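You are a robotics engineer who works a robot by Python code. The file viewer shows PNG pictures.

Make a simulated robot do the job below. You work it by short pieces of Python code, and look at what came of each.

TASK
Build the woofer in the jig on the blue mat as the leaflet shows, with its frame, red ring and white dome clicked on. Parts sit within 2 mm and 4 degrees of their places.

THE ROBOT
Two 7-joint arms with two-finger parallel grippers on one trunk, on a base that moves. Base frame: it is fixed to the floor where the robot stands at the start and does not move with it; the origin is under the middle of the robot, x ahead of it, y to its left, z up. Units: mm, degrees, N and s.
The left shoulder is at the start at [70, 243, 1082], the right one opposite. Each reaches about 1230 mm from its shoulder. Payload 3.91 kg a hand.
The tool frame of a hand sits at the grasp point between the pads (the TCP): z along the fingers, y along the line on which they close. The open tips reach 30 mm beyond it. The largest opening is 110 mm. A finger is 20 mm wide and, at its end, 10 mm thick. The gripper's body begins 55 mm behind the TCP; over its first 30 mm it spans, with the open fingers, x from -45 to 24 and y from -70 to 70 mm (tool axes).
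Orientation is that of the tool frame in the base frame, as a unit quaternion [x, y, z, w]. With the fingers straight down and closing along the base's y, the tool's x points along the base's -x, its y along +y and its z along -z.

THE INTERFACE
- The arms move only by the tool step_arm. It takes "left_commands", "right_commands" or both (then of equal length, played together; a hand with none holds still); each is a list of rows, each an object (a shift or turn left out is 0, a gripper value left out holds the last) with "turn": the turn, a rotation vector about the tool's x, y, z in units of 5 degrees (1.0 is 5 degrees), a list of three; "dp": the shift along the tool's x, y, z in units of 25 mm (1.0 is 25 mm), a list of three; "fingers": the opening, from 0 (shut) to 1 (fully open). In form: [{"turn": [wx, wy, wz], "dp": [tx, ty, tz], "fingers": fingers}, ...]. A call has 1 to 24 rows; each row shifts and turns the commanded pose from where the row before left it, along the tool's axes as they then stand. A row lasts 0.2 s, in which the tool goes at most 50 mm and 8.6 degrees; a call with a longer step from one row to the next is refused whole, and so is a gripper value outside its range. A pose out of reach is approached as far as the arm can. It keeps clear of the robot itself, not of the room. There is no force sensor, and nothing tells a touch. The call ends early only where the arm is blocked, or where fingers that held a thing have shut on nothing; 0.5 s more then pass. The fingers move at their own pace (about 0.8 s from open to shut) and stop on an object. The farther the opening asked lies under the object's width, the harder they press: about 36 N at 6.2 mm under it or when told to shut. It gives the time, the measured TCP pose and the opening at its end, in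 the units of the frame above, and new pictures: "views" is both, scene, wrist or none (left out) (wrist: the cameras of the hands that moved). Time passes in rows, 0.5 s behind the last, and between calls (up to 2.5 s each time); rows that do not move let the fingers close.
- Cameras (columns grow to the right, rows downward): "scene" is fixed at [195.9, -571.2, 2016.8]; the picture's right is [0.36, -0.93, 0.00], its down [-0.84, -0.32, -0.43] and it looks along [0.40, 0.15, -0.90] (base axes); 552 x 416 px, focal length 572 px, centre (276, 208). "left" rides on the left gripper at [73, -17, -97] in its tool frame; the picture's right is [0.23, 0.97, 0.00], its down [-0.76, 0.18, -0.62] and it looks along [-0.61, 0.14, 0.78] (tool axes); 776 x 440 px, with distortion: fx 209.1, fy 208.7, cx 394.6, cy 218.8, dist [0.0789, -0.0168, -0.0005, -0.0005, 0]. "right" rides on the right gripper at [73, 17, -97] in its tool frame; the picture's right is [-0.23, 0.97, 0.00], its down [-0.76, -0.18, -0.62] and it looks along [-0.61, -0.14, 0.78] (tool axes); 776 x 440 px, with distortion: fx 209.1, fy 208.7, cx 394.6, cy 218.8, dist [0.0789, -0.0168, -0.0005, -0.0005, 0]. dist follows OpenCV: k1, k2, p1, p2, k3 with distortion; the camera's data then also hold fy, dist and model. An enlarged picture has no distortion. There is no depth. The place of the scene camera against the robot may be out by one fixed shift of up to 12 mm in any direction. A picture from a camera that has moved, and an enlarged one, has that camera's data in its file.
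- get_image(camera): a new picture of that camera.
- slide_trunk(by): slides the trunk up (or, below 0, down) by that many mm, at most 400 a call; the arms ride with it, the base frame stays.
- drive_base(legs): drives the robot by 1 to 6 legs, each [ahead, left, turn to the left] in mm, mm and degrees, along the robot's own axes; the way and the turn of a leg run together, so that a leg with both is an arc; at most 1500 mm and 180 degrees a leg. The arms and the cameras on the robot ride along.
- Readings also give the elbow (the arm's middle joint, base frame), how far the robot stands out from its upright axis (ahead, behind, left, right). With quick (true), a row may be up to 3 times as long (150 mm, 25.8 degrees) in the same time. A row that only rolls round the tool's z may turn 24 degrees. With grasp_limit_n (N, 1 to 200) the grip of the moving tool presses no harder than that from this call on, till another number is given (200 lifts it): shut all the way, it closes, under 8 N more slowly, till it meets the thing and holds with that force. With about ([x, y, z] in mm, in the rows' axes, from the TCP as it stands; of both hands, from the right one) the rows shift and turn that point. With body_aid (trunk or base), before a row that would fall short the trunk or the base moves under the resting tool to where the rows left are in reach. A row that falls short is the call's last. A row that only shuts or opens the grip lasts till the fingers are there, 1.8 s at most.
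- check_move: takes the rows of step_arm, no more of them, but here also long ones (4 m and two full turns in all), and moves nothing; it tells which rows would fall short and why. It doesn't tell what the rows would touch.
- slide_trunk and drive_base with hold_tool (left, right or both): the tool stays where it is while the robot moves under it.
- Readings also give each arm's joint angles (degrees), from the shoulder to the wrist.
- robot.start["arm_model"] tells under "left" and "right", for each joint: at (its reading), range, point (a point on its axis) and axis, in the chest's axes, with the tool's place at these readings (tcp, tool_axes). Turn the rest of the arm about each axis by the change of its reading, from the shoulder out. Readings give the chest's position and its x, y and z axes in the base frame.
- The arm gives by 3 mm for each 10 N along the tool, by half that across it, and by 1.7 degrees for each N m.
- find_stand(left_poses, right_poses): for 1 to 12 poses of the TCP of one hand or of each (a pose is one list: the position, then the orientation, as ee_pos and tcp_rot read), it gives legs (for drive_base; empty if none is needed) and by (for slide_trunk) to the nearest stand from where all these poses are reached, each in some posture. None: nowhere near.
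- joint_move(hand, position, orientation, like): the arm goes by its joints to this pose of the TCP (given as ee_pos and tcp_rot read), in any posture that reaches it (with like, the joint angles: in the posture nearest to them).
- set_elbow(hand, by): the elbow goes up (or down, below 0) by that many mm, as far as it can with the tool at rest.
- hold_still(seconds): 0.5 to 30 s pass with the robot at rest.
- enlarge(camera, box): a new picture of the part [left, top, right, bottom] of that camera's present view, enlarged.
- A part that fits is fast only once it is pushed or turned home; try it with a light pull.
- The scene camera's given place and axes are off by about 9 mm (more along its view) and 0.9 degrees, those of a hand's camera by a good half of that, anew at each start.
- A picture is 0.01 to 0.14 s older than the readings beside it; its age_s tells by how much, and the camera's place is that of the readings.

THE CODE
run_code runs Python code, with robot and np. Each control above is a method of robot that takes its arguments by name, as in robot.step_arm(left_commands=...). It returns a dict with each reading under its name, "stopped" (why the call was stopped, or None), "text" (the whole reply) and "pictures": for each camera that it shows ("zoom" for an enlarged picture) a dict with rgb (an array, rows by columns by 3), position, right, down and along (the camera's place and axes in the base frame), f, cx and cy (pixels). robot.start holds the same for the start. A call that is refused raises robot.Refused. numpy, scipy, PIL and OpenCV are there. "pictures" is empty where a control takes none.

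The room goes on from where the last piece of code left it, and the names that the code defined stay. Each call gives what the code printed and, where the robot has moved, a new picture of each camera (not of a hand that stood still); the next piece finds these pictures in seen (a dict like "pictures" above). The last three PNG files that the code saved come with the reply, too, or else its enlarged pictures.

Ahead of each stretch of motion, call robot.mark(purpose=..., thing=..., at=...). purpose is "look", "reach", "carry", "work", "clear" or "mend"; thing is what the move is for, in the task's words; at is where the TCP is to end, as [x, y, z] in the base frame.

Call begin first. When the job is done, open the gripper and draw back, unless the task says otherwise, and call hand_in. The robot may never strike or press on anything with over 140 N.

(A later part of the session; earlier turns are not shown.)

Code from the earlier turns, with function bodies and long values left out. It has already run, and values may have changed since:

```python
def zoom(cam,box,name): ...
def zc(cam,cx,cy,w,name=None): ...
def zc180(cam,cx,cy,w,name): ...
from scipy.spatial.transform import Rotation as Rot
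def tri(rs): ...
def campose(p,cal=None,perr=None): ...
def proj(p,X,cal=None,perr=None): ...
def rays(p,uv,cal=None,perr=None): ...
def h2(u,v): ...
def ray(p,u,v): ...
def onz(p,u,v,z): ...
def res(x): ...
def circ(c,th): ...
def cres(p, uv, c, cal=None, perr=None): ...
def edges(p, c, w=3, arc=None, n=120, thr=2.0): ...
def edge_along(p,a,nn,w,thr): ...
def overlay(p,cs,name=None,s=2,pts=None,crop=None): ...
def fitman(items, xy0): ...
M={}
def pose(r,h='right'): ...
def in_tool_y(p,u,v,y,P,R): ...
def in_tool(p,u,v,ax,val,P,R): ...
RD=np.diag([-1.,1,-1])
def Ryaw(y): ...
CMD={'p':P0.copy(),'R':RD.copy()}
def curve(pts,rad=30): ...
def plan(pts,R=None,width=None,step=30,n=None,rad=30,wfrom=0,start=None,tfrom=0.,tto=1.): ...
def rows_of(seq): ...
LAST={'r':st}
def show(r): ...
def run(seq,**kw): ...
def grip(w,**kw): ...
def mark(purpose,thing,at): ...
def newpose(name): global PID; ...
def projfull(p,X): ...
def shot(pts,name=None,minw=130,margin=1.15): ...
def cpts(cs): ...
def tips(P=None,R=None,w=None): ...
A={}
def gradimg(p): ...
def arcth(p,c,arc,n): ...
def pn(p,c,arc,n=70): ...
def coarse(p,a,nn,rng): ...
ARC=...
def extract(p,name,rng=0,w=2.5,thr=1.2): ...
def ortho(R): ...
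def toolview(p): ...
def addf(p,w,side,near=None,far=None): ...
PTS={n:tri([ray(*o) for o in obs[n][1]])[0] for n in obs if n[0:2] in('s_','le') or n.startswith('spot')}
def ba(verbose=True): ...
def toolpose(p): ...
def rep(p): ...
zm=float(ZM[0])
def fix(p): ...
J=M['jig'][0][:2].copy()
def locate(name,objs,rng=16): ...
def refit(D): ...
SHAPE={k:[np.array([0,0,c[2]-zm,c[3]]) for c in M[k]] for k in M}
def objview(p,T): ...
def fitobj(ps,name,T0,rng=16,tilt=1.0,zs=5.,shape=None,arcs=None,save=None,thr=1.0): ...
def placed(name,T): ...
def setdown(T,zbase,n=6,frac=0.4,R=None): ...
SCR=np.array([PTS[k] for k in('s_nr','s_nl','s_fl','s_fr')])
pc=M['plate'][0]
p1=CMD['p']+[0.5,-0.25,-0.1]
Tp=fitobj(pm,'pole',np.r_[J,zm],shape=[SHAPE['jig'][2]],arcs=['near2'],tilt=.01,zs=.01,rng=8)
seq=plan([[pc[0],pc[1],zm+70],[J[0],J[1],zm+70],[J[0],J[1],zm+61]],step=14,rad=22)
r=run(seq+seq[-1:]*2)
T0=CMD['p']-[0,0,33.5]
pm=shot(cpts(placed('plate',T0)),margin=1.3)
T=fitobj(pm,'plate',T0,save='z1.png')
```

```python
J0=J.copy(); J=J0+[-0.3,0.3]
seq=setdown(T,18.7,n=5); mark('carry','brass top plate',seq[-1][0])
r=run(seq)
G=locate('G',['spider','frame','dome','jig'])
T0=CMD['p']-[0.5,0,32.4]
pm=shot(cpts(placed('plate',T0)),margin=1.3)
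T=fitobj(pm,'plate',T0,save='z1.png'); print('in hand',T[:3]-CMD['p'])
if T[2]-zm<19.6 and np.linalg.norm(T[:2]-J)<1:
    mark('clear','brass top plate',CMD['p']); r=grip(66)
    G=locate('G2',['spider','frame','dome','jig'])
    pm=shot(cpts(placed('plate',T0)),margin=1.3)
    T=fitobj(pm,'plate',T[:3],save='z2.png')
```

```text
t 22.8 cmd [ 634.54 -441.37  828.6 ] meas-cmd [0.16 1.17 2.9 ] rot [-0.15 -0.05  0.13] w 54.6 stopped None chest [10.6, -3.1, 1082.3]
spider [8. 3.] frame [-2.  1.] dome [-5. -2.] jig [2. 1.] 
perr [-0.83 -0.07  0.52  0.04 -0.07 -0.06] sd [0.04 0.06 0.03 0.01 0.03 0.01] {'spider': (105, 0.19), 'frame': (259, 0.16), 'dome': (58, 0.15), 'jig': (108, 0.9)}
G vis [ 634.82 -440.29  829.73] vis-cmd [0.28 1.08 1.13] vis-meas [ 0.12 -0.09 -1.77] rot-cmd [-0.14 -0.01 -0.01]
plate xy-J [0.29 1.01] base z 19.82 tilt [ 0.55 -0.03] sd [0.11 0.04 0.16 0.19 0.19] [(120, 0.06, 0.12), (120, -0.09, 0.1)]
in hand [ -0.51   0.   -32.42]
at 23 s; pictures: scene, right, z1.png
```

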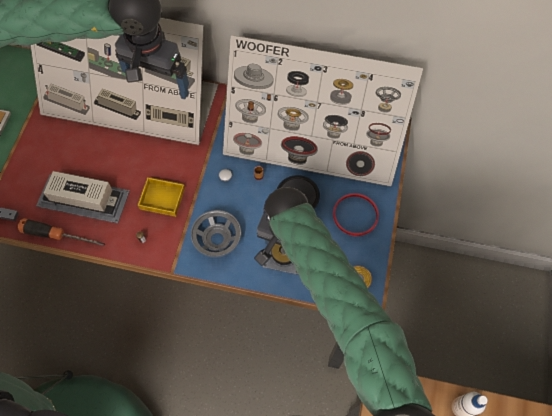

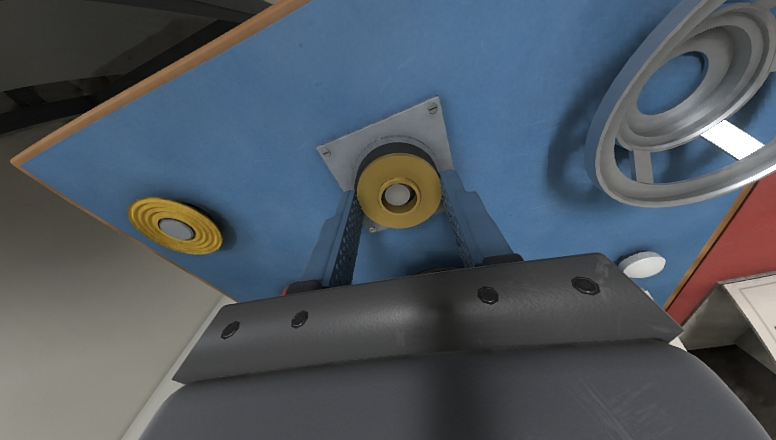

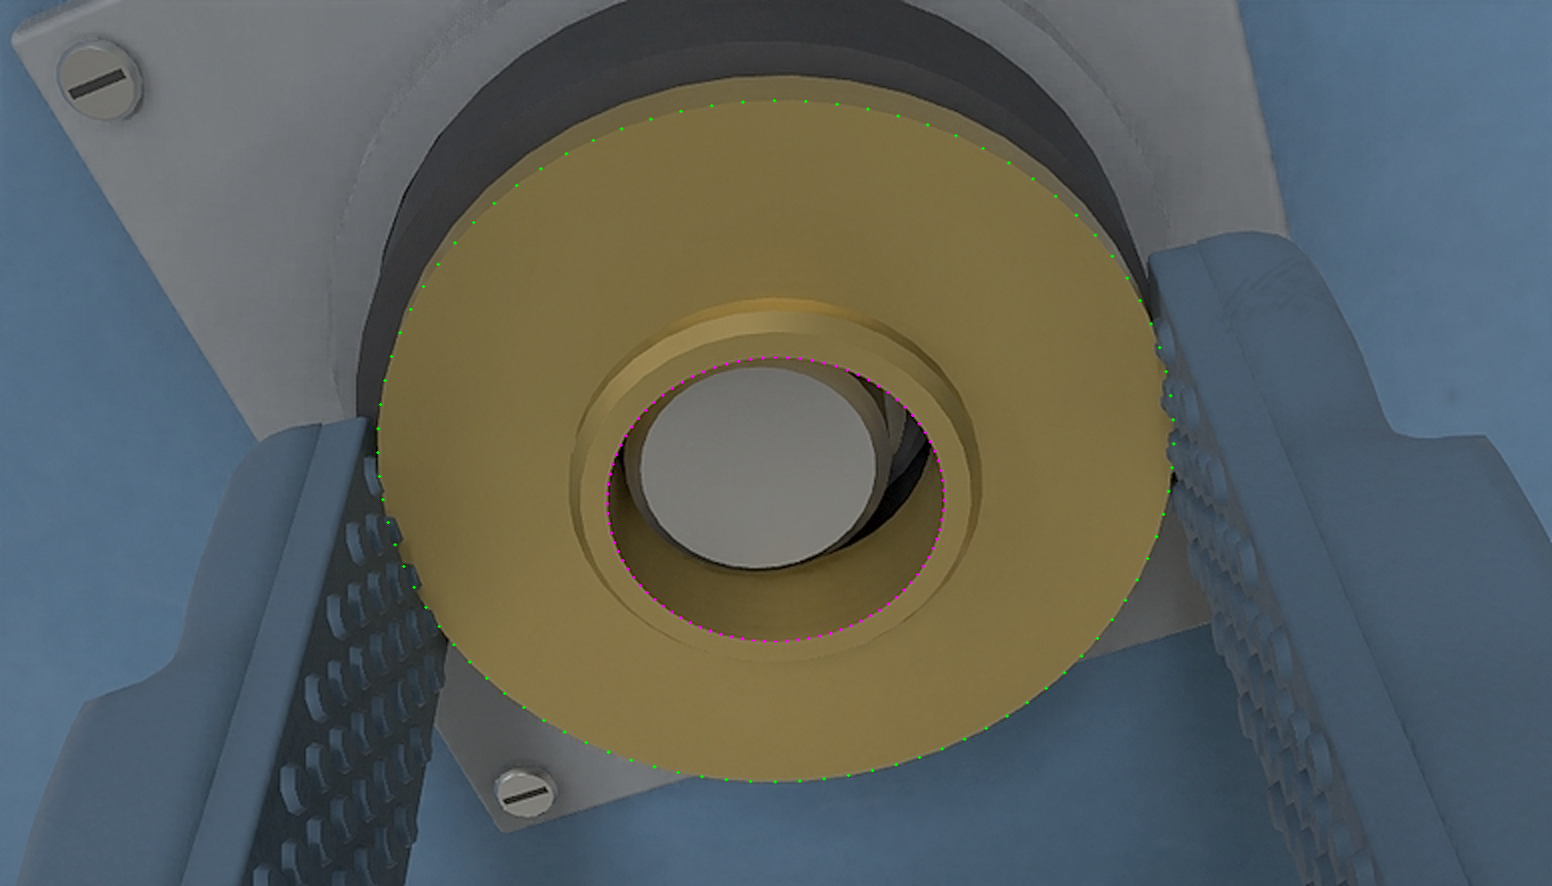

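```python
print(LAST['r']['text'])
Tm=fitobj(pm,'mag',np.r_[J,zm+9.2],shape=SHAPE['mag'][:2],arcs=['near2','near'],tilt=.1,zs=.2,rng=0,save='z1.png')
print((proj(pm,SCR)+.5)*2-.5)
r=robot.hold_still(seconds=0.6); show(r)
```

```text
clock: 22.8
left_ee_pos: [791.1, -99.2, 1078.4]
left_tcp_rot: [0.0, 1.0, 0.001, -0.002]
left_width: 109.9
left_joint angles: [100.6, 16.2, -83.5, 86.3, -80.7, 99.8, -108.5]
left_elbow: [587.5, 356.8, 1185.4]
right_ee_pos: [634.7, -440.2, 831.5]
right_tcp_rot: [-0.001, 1.0, 0.001, -0.001]
right_width: 54.6
right_joint angles: [-46.2, 114.8, 30.4, 119.3, 96.2, -65.7, 43.6]
right_elbow: [270.1, -724.8, 1229.3]
right joints allow a turn about the tool's z of: [130.0, -210.0]
trunk travel left (down, up): [-527.0, 413.0]
robot x, y, heading: [-2.4, -1.3, 0.0]
stands out: [847.0, 270.0, 435.0, 828.0]
chest position: [10.6, -3.1, 1082.3]
chest axes: [[1.0, 0.0, -0.0093], [0.0, 1.0, 0.0035], [0.0093, -0.0035, 1.0]]
mag xy-J [-0.09  0.19] base z 9.2 tilt [0.   0.01] sd [0.07 0.05 0.18 0.1  0.1 ] [(57, 0.07, 0.28), (24, -0.05, 0.1)]
[[  99.26   81.86]
 [1085.76 -324.2 ]
 [1305.31  560.75]
 [ 525.81  794.17]]
t 23.4 cmd [ 634.82 -440.29  829.73] meas-cmd [-0.22 -0.11  1.77] rot [-0.01 -0.03  0.14] w 54.6 stopped None chest [10.6, -3.1, 1082.3]
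at 23 s; pictures: scene, z1.png
```

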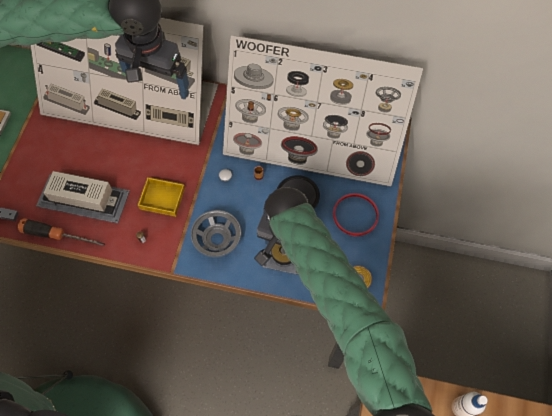

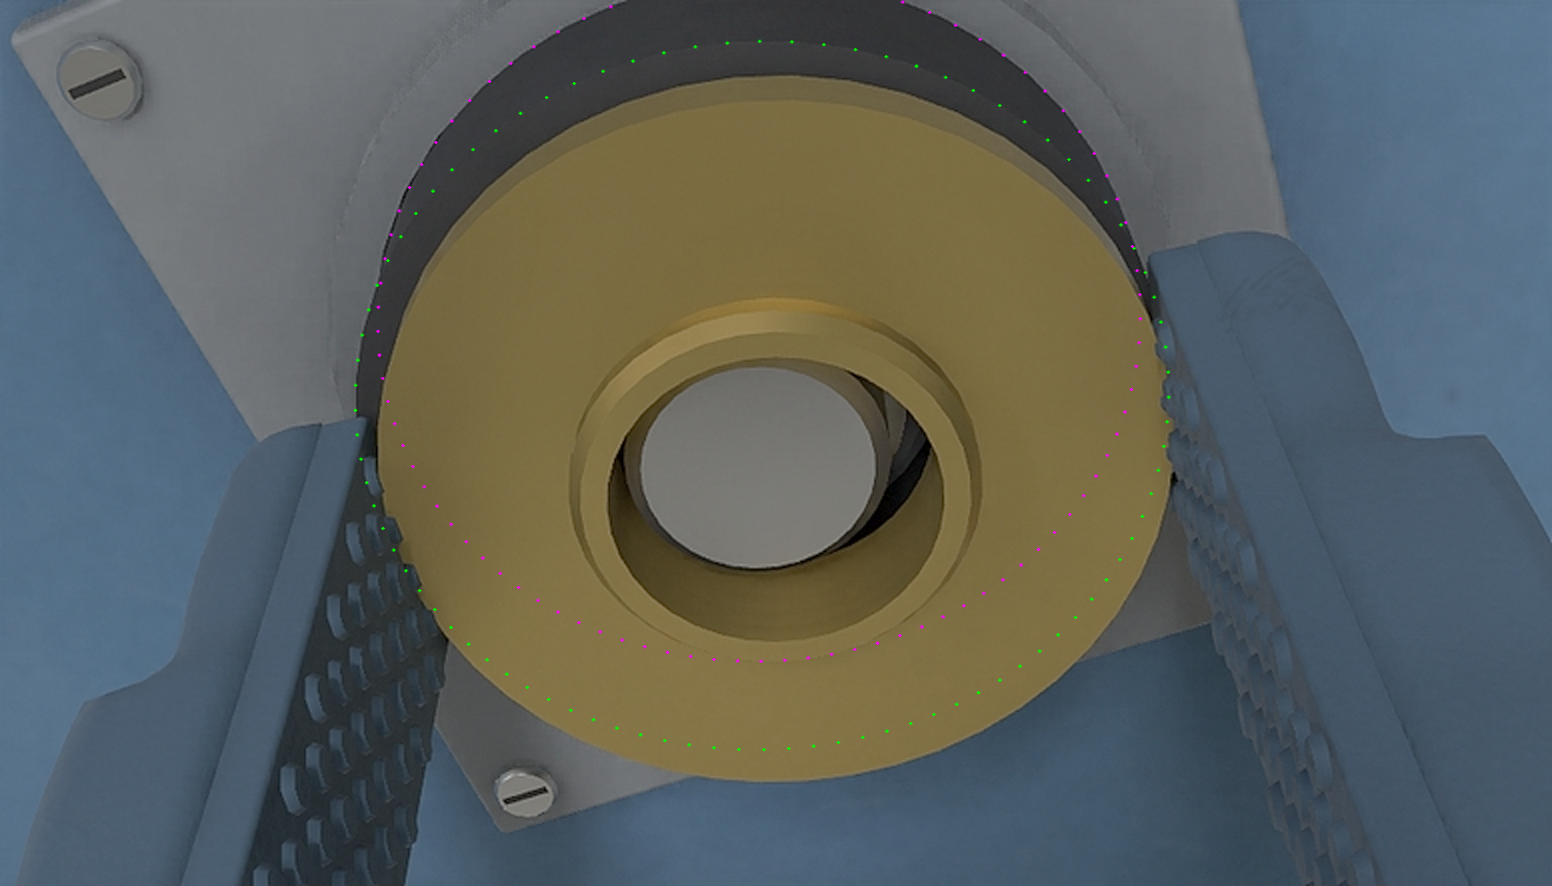

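```python
p1=CMD['p']+[-0.35,-0.75,-0.1]
mark('clear','brass top plate',p1)
r=run([(p1,CMD['R'],None),(p1,CMD['R'],None),(p1,CMD['R'],66)])
G=locate('G2',['spider','frame','dome','jig'])
pm=shot(cpts(placed('plate',T0)),margin=1.4)
T=fitobj(pm,'plate',np.r_[J,zm+18.2],save='z1.png')
Tm=fitobj(pm,'mag',np.r_[J,zm+9.2],shape=SHAPE['mag'][:2],arcs=['near2','near'],tilt=.1,zs=.2,rng=0)
```

```text
t 24.3 cmd [ 634.47 -441.04  829.63] meas-cmd [-0.17 -1.06 -0.63] rot [ 0.11 -0.03  0.14] w 66.5 stopped None chest [10.9, -3.4, 1082.2]
spider [0. 6.] frame [2. 1.] dome [5. 3.] jig [2. 2.] 
perr [-0.27 -0.17 -0.64  0.01 -0.01 -0.07] sd [0.03 0.05 0.03 0.01 0.03 0.01] {'spider': (105, 0.19), 'frame': (252, 0.14), 'dome': (58, 0.14), 'jig': (109, 1.0)}
G2 vis [ 634.   -442.26  827.24] vis-cmd [-0.47 -1.23 -2.39] vis-meas [-0.3  -0.16 -1.76] rot-cmd [ 0.02 -0.01  0.02]
plate xy-J [-0.25 -0.26] base z 18.06 tilt [-0.01 -0.09] sd [0.11 0.04 0.15 0.2  0.2 ] [(120, 0.05, 0.11), (120, -0.08, 0.1)]
mag xy-J [-0.09 -0.07] base z 9.13 tilt [0. 0.] sd [0.07 0.05 0.17 0.1  0.1 ] [(56, 0.16, 0.19), (35, -0.04, 0.11)]
at 24 s; pictures: scene, right, z1.png
```

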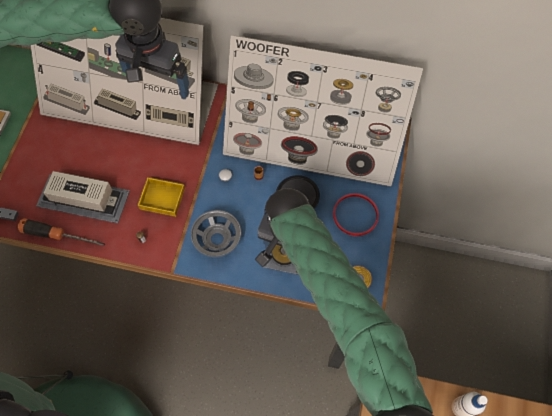

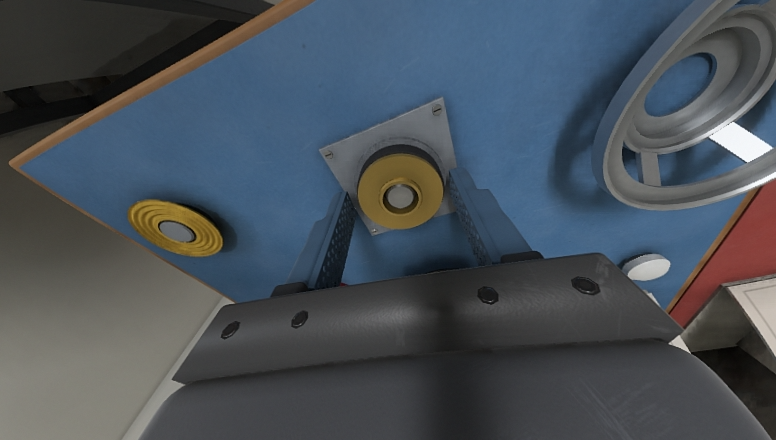

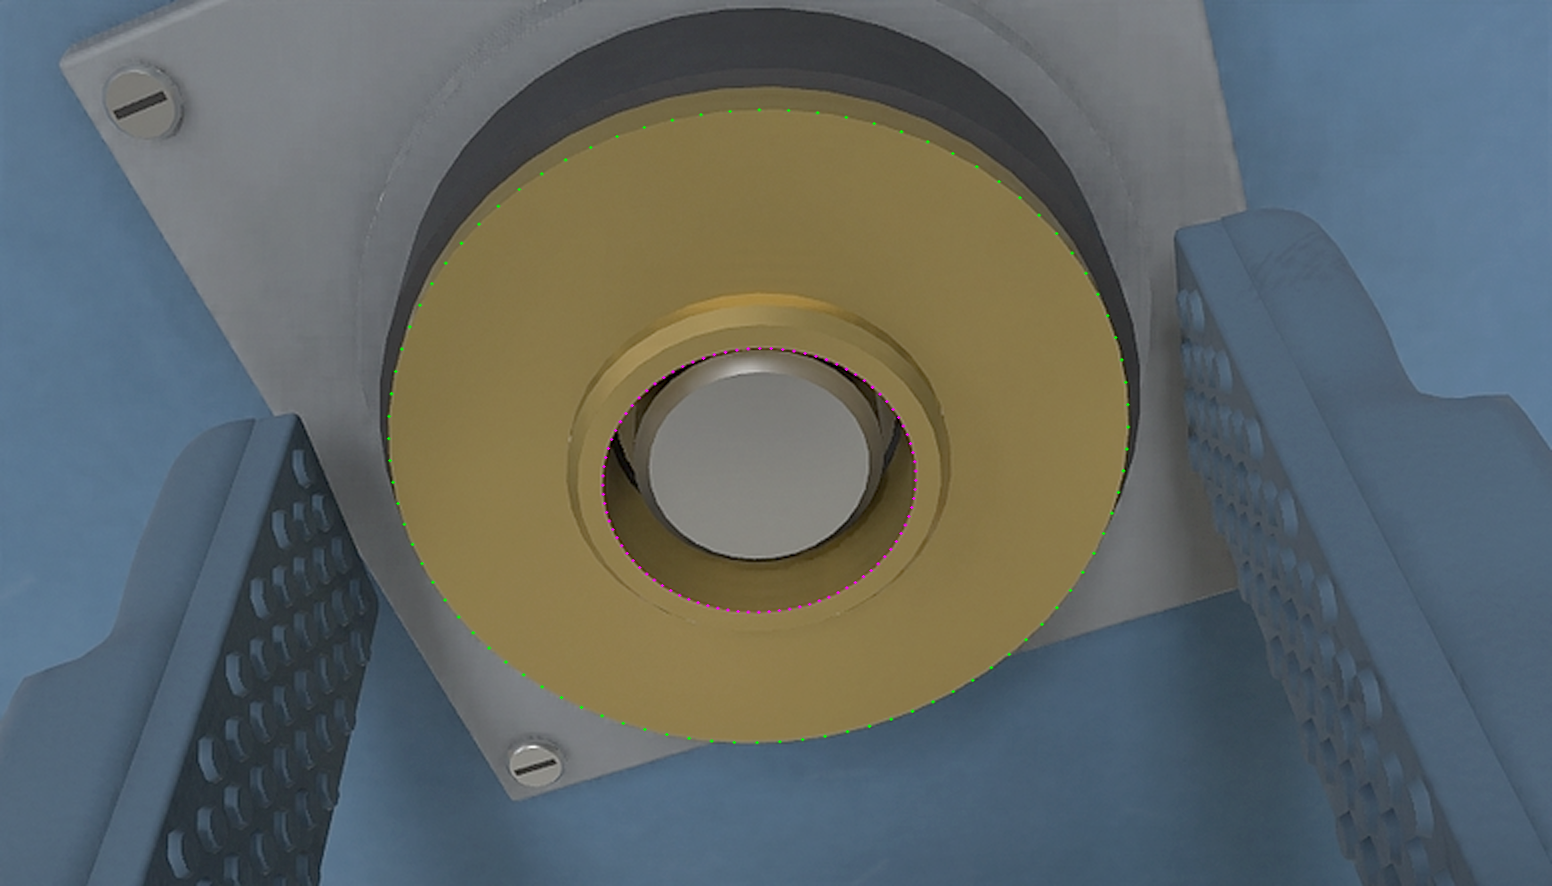

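```python
TIP=31.1
M['magP']=placed('mag',Tm)[:2]; ARC['magP']=['near2','near']; M['plateP']=placed('plate',T); ARC['plateP']=[None,None]
J=T[:2].copy(); print(J-J0)
fc=M['frame'][1]; ang=[]
for u,v in [(935,40),(1031,235),(857,494),(626,575)]:
    P=onz(A['frame'],u,v,fc[2]); ang.append(np.degrees(np.arctan2(P[1]-fc[1],P[0]-fc[0])))
print(ang)
yaw=-20.; a=np.radians(-110.); FG=fc[:2]+50.35*np.array([np.cos(a),np.sin(a)]); zg=zm+28+TIP
mark('reach','frame',[FG[0],FG[1],zg])
p=CMD['p']
seq=plan([[p[0],p[1],zm+92],[FG[0],FG[1],zm+92],[FG[0],FG[1],zm+44+TIP]],R=Ryaw(yaw),width=26,wfrom=3,step=16,rad=20,tfrom=.1,tto=.9)
r=run(seq)
H=locate('H',['frame','plateP','dome','jig'])
overlay(H['frame'],M['frame'],'z1.png');
```

```text
[-0.55  0.04]
[np.float64(164.54652221833143), np.float64(101.86624058507391), np.float64(39.1676045218069), np.float64(-22.522785965195105)]
t 26.8 cmd [ 596.67 -329.36  852.6 ] meas-cmd [-0.67  0.76  1.3 ] rot [-0.07  0.25  0.08] w 26.4 stopped None chest [10.5, -2.3, 1079.4]
frame [-1.  3.] plateP [-2.  6.] dome [-2.  4.] jig [-3.  6.] 
perr [-0.47  0.77 -0.64  0.03 -0.06 -0.03] sd [0.05 0.08 0.08 0.04 0.04 0.02] {'frame': (324, 0.14), 'plateP': (124, 0.18), 'dome': (52, 0.21), 'jig': (108, 0.47)}
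H vis [ 596.01 -328.18  852.58] vis-cmd [-0.67  1.18 -0.01] vis-meas [ 0.01  0.42 -1.32] rot-cmd [-0.28  0.12  0.  ]
at 27 s; pictures: scene, right, z1.png
```

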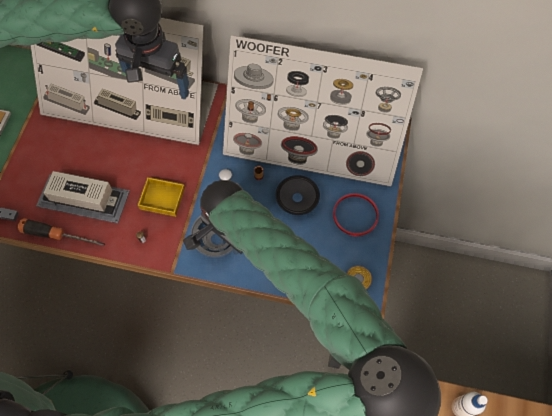

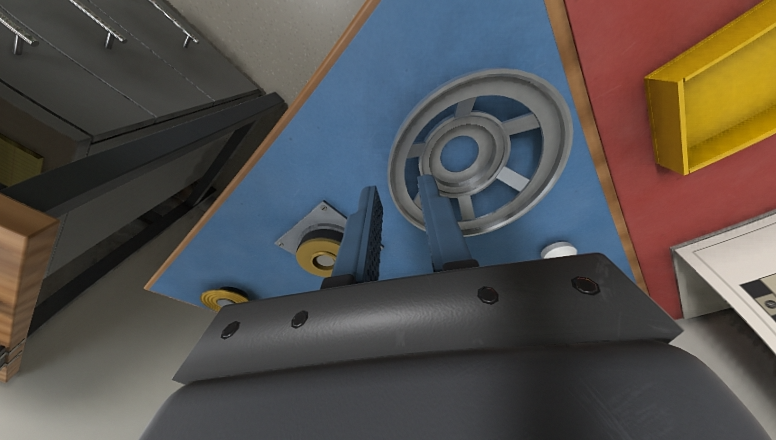

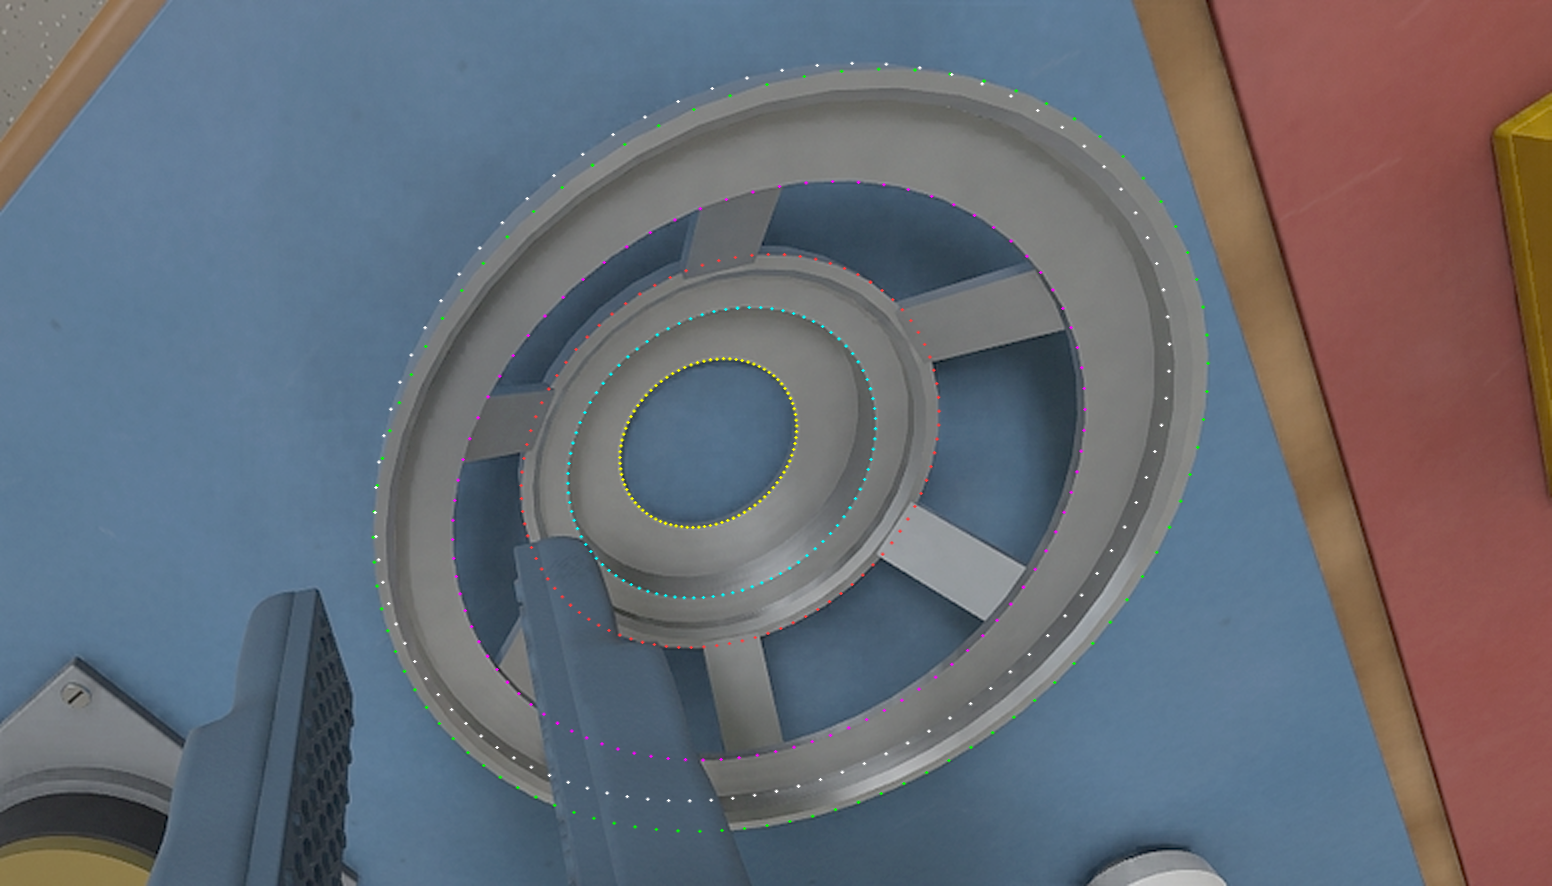

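```python
def rad(p,u,v,z,c): return round(float(np.linalg.norm(onz(p,u,v,z)[:2]-c[:2])),2)
p=H['frame']
print('rim top inner',[rad(p,u,v,zm+39.17,fc) for u,v in[(880,88),(1191,375),(388,520)]],'rim foot',[rad(p,u,v,zm+33.15,fc) for u,v in[(1155,390)]])
print('lip top inner',[rad(p,u,v,zm+15,fc) for u,v in[(765,270),(925,420),(533,480)]],'lip foot',[rad(p,u,v,zm+11.07,fc) for u,v in[(908,415)]])
mark('reach','frame',[FG[0],FG[1],zg])
seq=plan([[FG[0],FG[1],zg]],R=Ryaw(yaw),n=4)
r=run(seq+[(seq[-1][0],seq[-1][1],0)])
off=FG-fc[:2]; del M['frame']; E=J+off
mark('carry','frame',[E[0],E[1],zg+25])
seq=plan([[FG[0],FG[1],zg+46],[E[0],E[1],zg+46],[E[0],E[1],zg+37]],step=14,rad=22)
r=run(seq+seq[-1:])
I=locate('I',['spider','cone','jig','plateP'])
T0=CMD['p']-np.r_[off,zg-zm]
pm=shot(cpts(placed('frame',T0)))
T=fitobj(pm,'frame',T0,tilt=5,save='z1.png'); print('in hand',T[:3]-CMD['p'],-off,zm-zg)
```

```text
rim top inner [54.95, 54.8, 54.63] rim foot [53.93]
lip top inner [31.03, 31.14, 31.18] lip foot [30.08]
t 28.6 cmd [ 596.67 -329.36  836.6 ] meas-cmd [-2.17  0.66  2.6 ] rot [ 0.05 -0.36  0.08] w 10.9 stopped None chest [10.0, -2.8, 1081.4]
t 32.0 cmd [ 616.56 -488.87  873.6 ] meas-cmd [ 2.54 -0.43  0.9 ] rot [-0.04 -0.23  0.08] w 10.8 stopped None chest [8.8, -3.8, 1080.7]
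spider [ 0. -2.] cone [-4. -4.] jig [-3. -3.] plateP [-3. -2.] 
perr [-0.05  0.1   0.79  0.07 -0.07 -0.02] sd [0.06 0.07 0.09 0.03 0.04 0.02] {'spider': (105, 0.1), 'cone': (119, 0.68), 'jig': (99, 0.91), 'plateP': (81, 0.25)}
I vis [ 617.24 -488.96  873.68] vis-cmd [ 0.68 -0.09  0.08] vis-meas [-1.86  0.34 -0.82] rot-cmd [-0.01 -0.19  0.01]
frame xy-J [ 1.48 -0.55] base z 35.2 tilt [-0.47  0.14] sd [0.1  0.05 0.12 0.12 0.12] [(112, 0.0, 0.17), (110, -0.02, 0.13), (110, -0.03, 0.07), (120, -0.01, 0.07), (49, -0.02, 0.08), (40, -0.02, 0.3)]
in hand [ 18.03  46.85 -60.98] [17.22 47.31] -59.10000000000002
at 32 s; pictures: scene, right, z1.png
```

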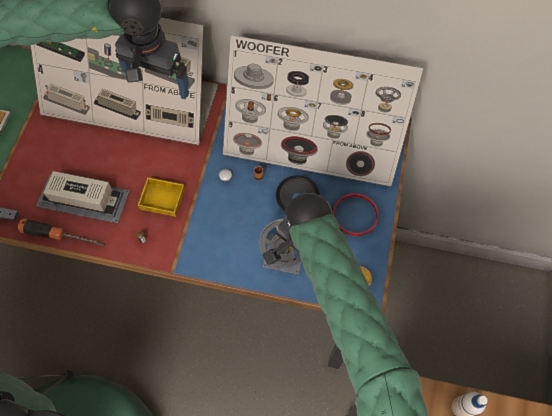

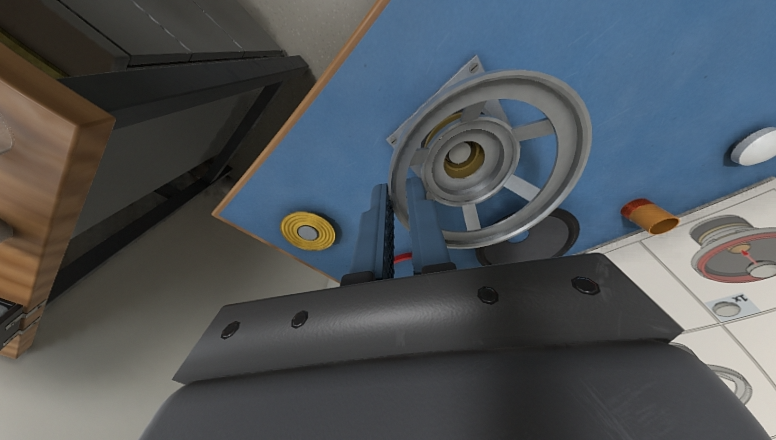

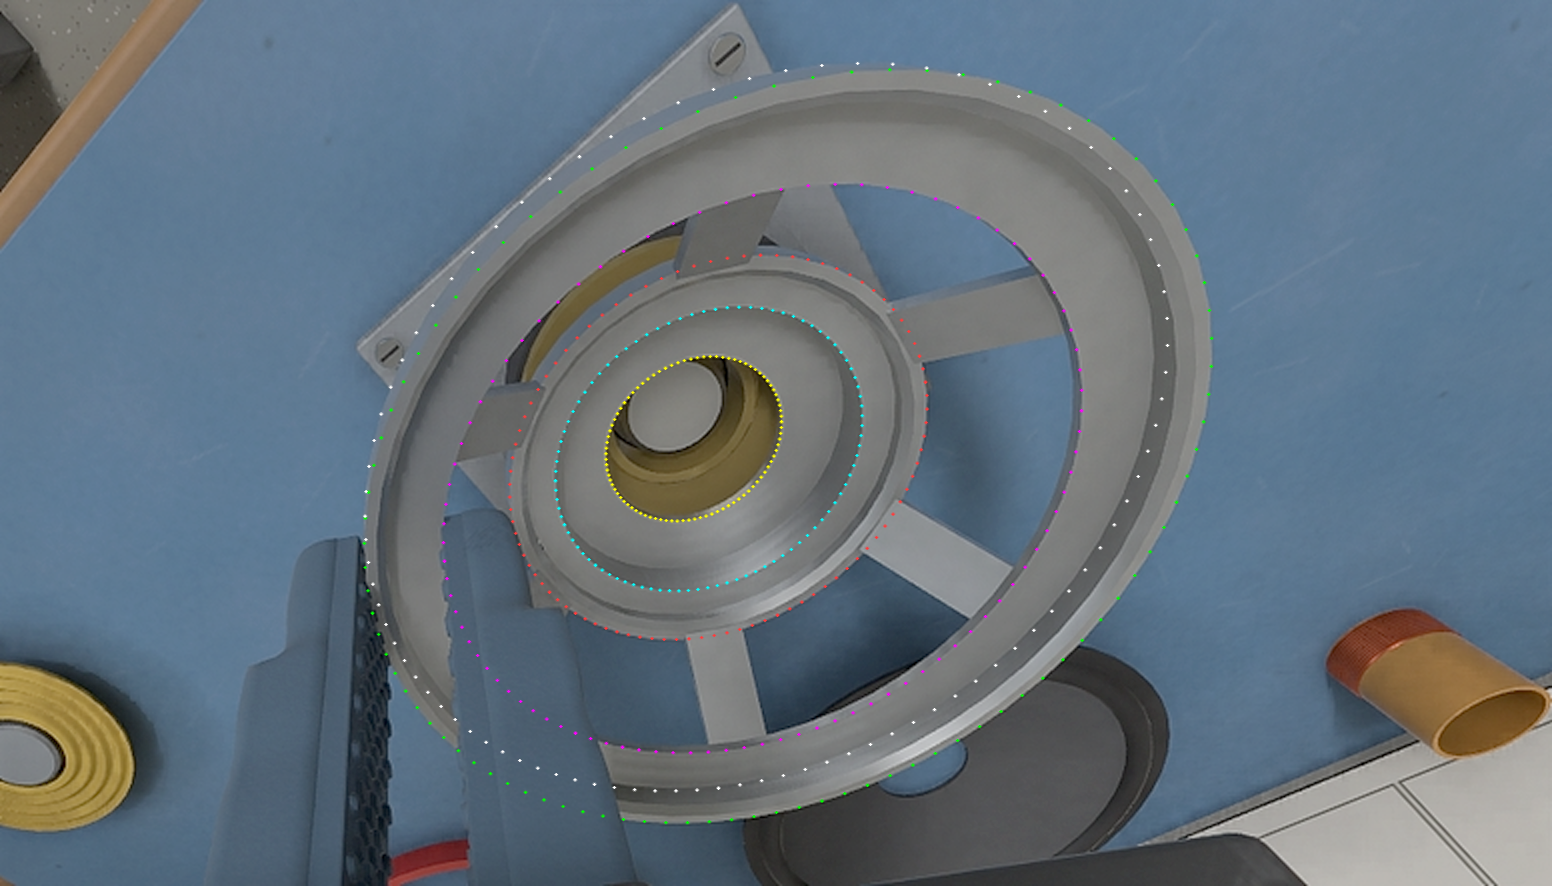

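```python
print((proj(pm,SCR)+.5)*2-.5)
del M['jig']
I=locate('I2',['spider','coil','dome','plateP'])
pm=shot(cpts(placed('frame',T0))); print((proj(pm,SCR[:2])+.5)*2-.5)
T=fitobj(pm,'frame',T,tilt=5)
def level(T):
    dR=Rot.from_rotvec(np.radians([-T[3],-T[4],0])).as_matrix(); return dR
def setdown(T,zbase,n=6,frac=0.4,lev=False):
    dR=level(T) if lev else np.eye(3)
    off=dR@(T[:3]-CMD['p']); end=np.r_[J,zm+zbase]-off
    mid=end.copy(); mid[2]=CMD['p'][2]+frac*(end[2]-CMD['p'][2])
    return plan([mid,end],n=n,rad=4,R=dR@CMD['R'],tto=.6)
seq=setdown(T,29.5,n=4,lev=True); mark('carry','frame',seq[-1][0]-[0,0,4.4])
r=run(seq)
I=locate('I3',['spider','coil','dome','plateP'])
T0=np.r_[J,zm+29.5]
pm=shot(cpts(placed('frame',T0)))
T=fitobj(pm,'frame',T0,tilt=5); print('in hand',T[:3]-CMD['p'])
shot(cpts(placed('frame',T0)[2:3]),'z1.png');
```

```text
[[389.3  352.16]
 [726.75  52.96]
 [904.1  387.72]
 [595.97 591.17]]
spider [ 0. -2.] coil [-9. -5.] dome [-13.  -3.] plateP [-3. -2.] 
perr [-0.12  0.1   0.81  0.08 -0.08 -0.  ] sd [0.06 0.06 0.07 0.02 0.04 0.01] {'spider': (105, 0.1), 'coil': (93, 0.2), 'dome': (51, 0.1), 'plateP': (78, 0.14)}
I2 vis [ 617.17 -488.97  873.69] vis-cmd [-0.07 -0.01  0.01] vis-meas [-1.93  0.33 -0.81] rot-cmd [ 0.   -0.01  0.02]
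[[389.05 351.82]
 [726.81  52.59]]
frame xy-J [ 1.39 -0.57] base z 35.25 tilt [-0.47  0.15] sd [0.1  0.05 0.12 0.12 0.12] [(112, -0.02, 0.16), (112, -0.01, 0.12), (111, -0.02, 0.06), (120, -0.03, 0.06), (50, -0.0, 0.08), (40, 0.03, 0.21)]
t 33.1 cmd [ 615.62 -488.89  867.51] meas-cmd [-0.12 -0.41  2.59] rot [ 0.28 -0.01  0.05] w 10.8 stopped None chest [8.7, -3.7, 1080.7]
spider [-2. -3.] coil [ 4. -6.] dome [ 6. -8.] plateP [ 0. -6.] 
perr [ 0.76 -0.3  -0.07  0.   -0.04 -0.06] sd [0.05 0.05 0.06 0.02 0.03 0.01] {'spider': (105, 0.09), 'coil': (93, 0.18), 'dome': (50, 0.16), 'plateP': (102, 0.16)}
I3 vis [ 616.09 -489.57  868.27] vis-cmd [ 0.47 -0.68  0.76] vis-meas [ 0.59 -0.27 -1.83] rot-cmd [ 0.18 -0.04  0.01]
frame xy-J [ 0.53 -0.48] base z 30.35 tilt [ 0.15 -0.06] sd [0.1  0.05 0.12 0.12 0.12] [(111, 0.02, 0.12), (110, -0.04, 0.12), (113, -0.02, 0.1), (120, -0.03, 0.08), (51, 0.02, 0.1), (40, -0.04, 0.18)]
in hand [ 18.22  47.53 -60.42]
at 33 s; pictures: scene, right, z1.png
```

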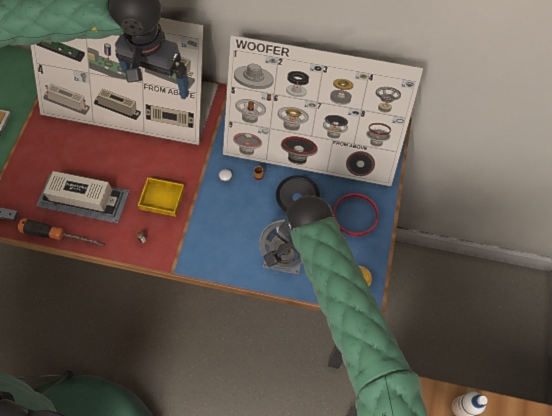

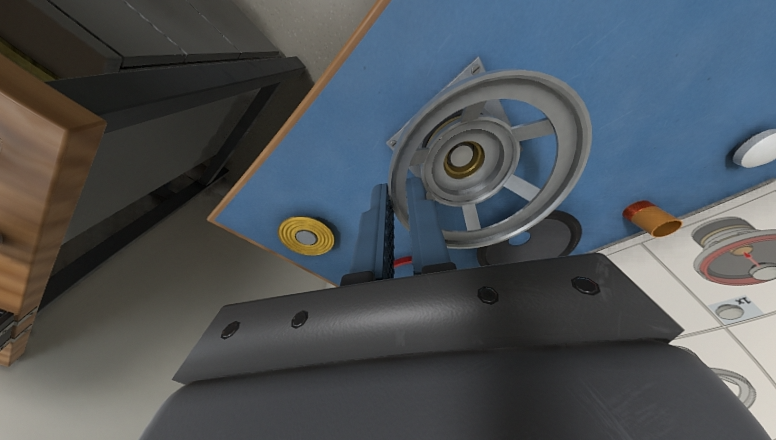

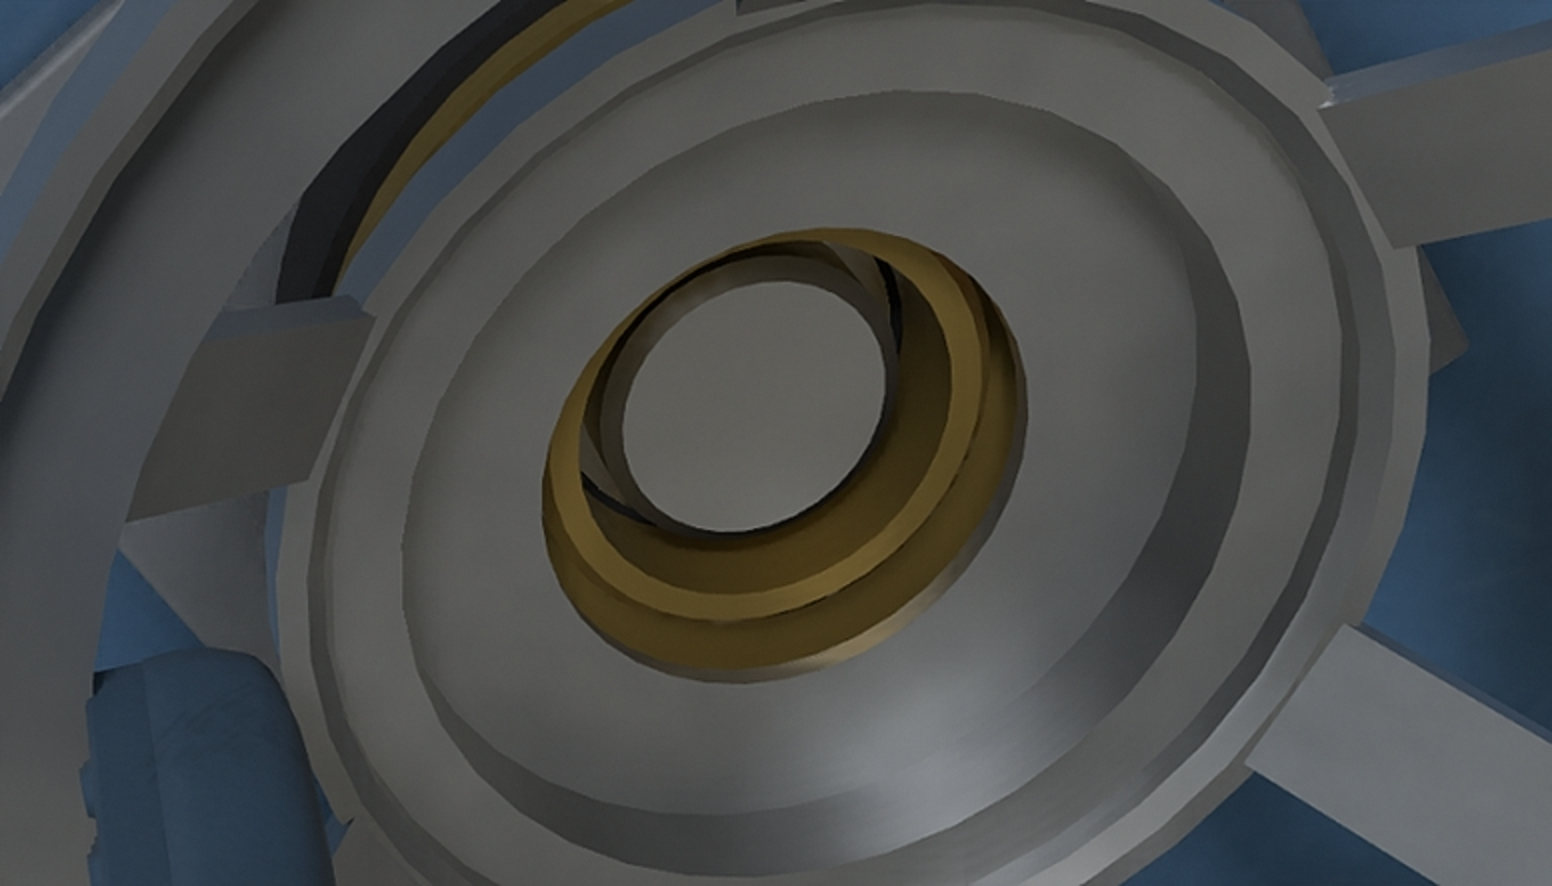

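```python
seq=setdown(T,25.2,n=4,frac=.3); mark('carry','frame',seq[-1][0])
r=run(seq); cmdF=(CMD['p'].copy(),CMD['R'].copy())
I=locate('I4',['spider','coil','dome'])
T0=np.r_[J,zm+26]
pm=shot(cpts(placed('frame',T0)))
T=fitobj(pm,'frame',T0,tilt=5); print('in hand',T[:3]-CMD['p'])
pz=shot(cpts(placed('frame',T0)[2:3]),'z1.png')
Tp=fitobj(pz,'plate',np.r_[J,zm+18.06],shape=SHAPE['plate'][1:],arcs=[None],tilt=.1,zs=.1,rng=6)
```

```text
t 34.3 cmd [ 615.56 -489.09  863.12] meas-cmd [-0.56  0.29  2.08] rot [ 0.31 -0.12 -0.07] w 10.8 stopped None chest [9.0, -5.4, 1081.2]
spider [ 7. -1.] coil [ 9. -5.] dome [ 9. -6.] 
perr [-0.43 -1.35  0.16  0.07 -0.03 -0.07] sd [0.07 0.22 0.12 0.03 0.05 0.03] {'spider': (105, 0.14), 'coil': (93, 0.18), 'dome': (49, 0.12)}
I4 vis [ 615.23 -488.78  863.99] vis-cmd [-0.33  0.3   0.88] vis-meas [ 0.23  0.02 -1.21] rot-cmd [ 0.16 -0.13 -0.03]
frame xy-J [-0.19  0.47] base z 26.28 tilt [ 0.31 -0.16] sd [0.1  0.05 0.12 0.12 0.12] [(110, 0.03, 0.15), (109, -0.05, 0.13), (120, -0.06, 0.08), (120, -0.03, 0.08), (52, -0.04, 0.15), (40, 0.0, 0.17)]
in hand [ 18.36  47.69 -60.22]
plate xy-J [-0.32  0.06] base z 18.07 tilt [-0.   -0.01] sd [0.06 0.03 0.09 0.1  0.1 ] [(120, -0.05, 0.08)]
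at 34 s; pictures: scene, right, z1.png
```

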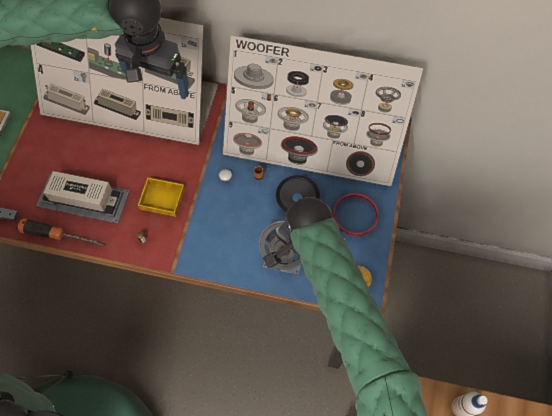

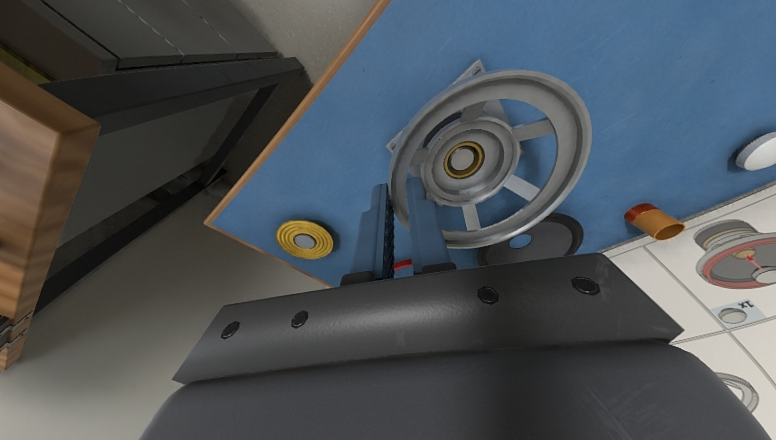

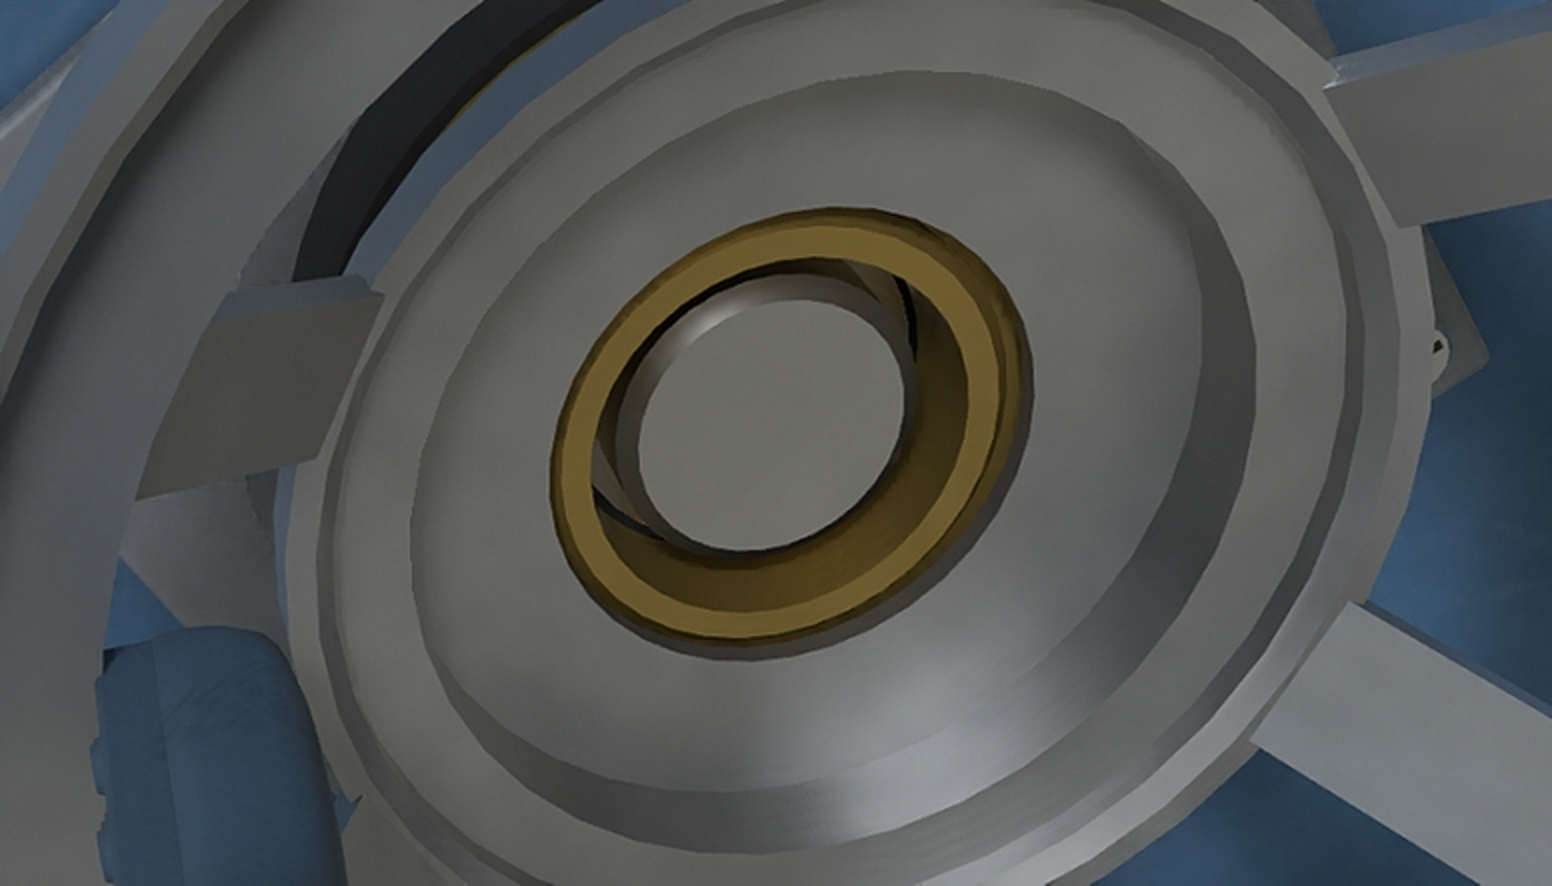

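```python
mark('clear','frame',CMD['p']); r=grip(22)
I=locate('I5',['spider','coil','dome'])
pm=shot(cpts(placed('frame',T0)))
T=fitobj(pm,'frame',T0,tilt=5)
pz=shot(cpts(placed('frame',T0)[2:3]),'z1.png')
Tp=fitobj(pz,'plate',np.r_[J,zm+18.06],shape=SHAPE['plate'][1:],arcs=[None],tilt=.1,zs=.1,rng=6)
```

```text
t 35.1 cmd [ 615.23 -488.78  863.99] meas-cmd [-0.43  0.08  0.41] rot [ 0.15  0.01 -0.04] w 21.9 stopped None chest [9.5, -5.6, 1081.0]
spider [ 1. -9.] coil [  5. -13.] dome [  8. -16.] 
perr [ 1.16 -0.88  0.75 -0.07 -0.09 -0.07] sd [0.07 0.22 0.12 0.03 0.05 0.03] {'spider': (105, 0.11), 'coil': (93, 0.16), 'dome': (48, 0.16)}
I5 vis [ 615.34 -489.16  862.61] vis-cmd [ 0.11 -0.37 -1.38] vis-meas [ 0.54 -0.46 -1.79] rot-cmd [0.07 0.04 0.01]
frame xy-J [-0.19  0.3 ] base z 26.4 tilt [-0.05 -0.06] sd [0.09 0.05 0.12 0.12 0.11] [(111, 0.01, 0.12), (109, -0.0, 0.13), (120, -0.1, 0.1), (120, -0.04, 0.09), (42, -0.04, 0.1), (40, -0.02, 0.25)]
plate xy-J [-0.28 -0.08] base z 18.09 tilt [-0.   -0.02] sd [0.06 0.03 0.09 0.1  0.1 ] [(120, -0.16, 0.16)]
at 35 s; pictures: scene, right, z1.png
```

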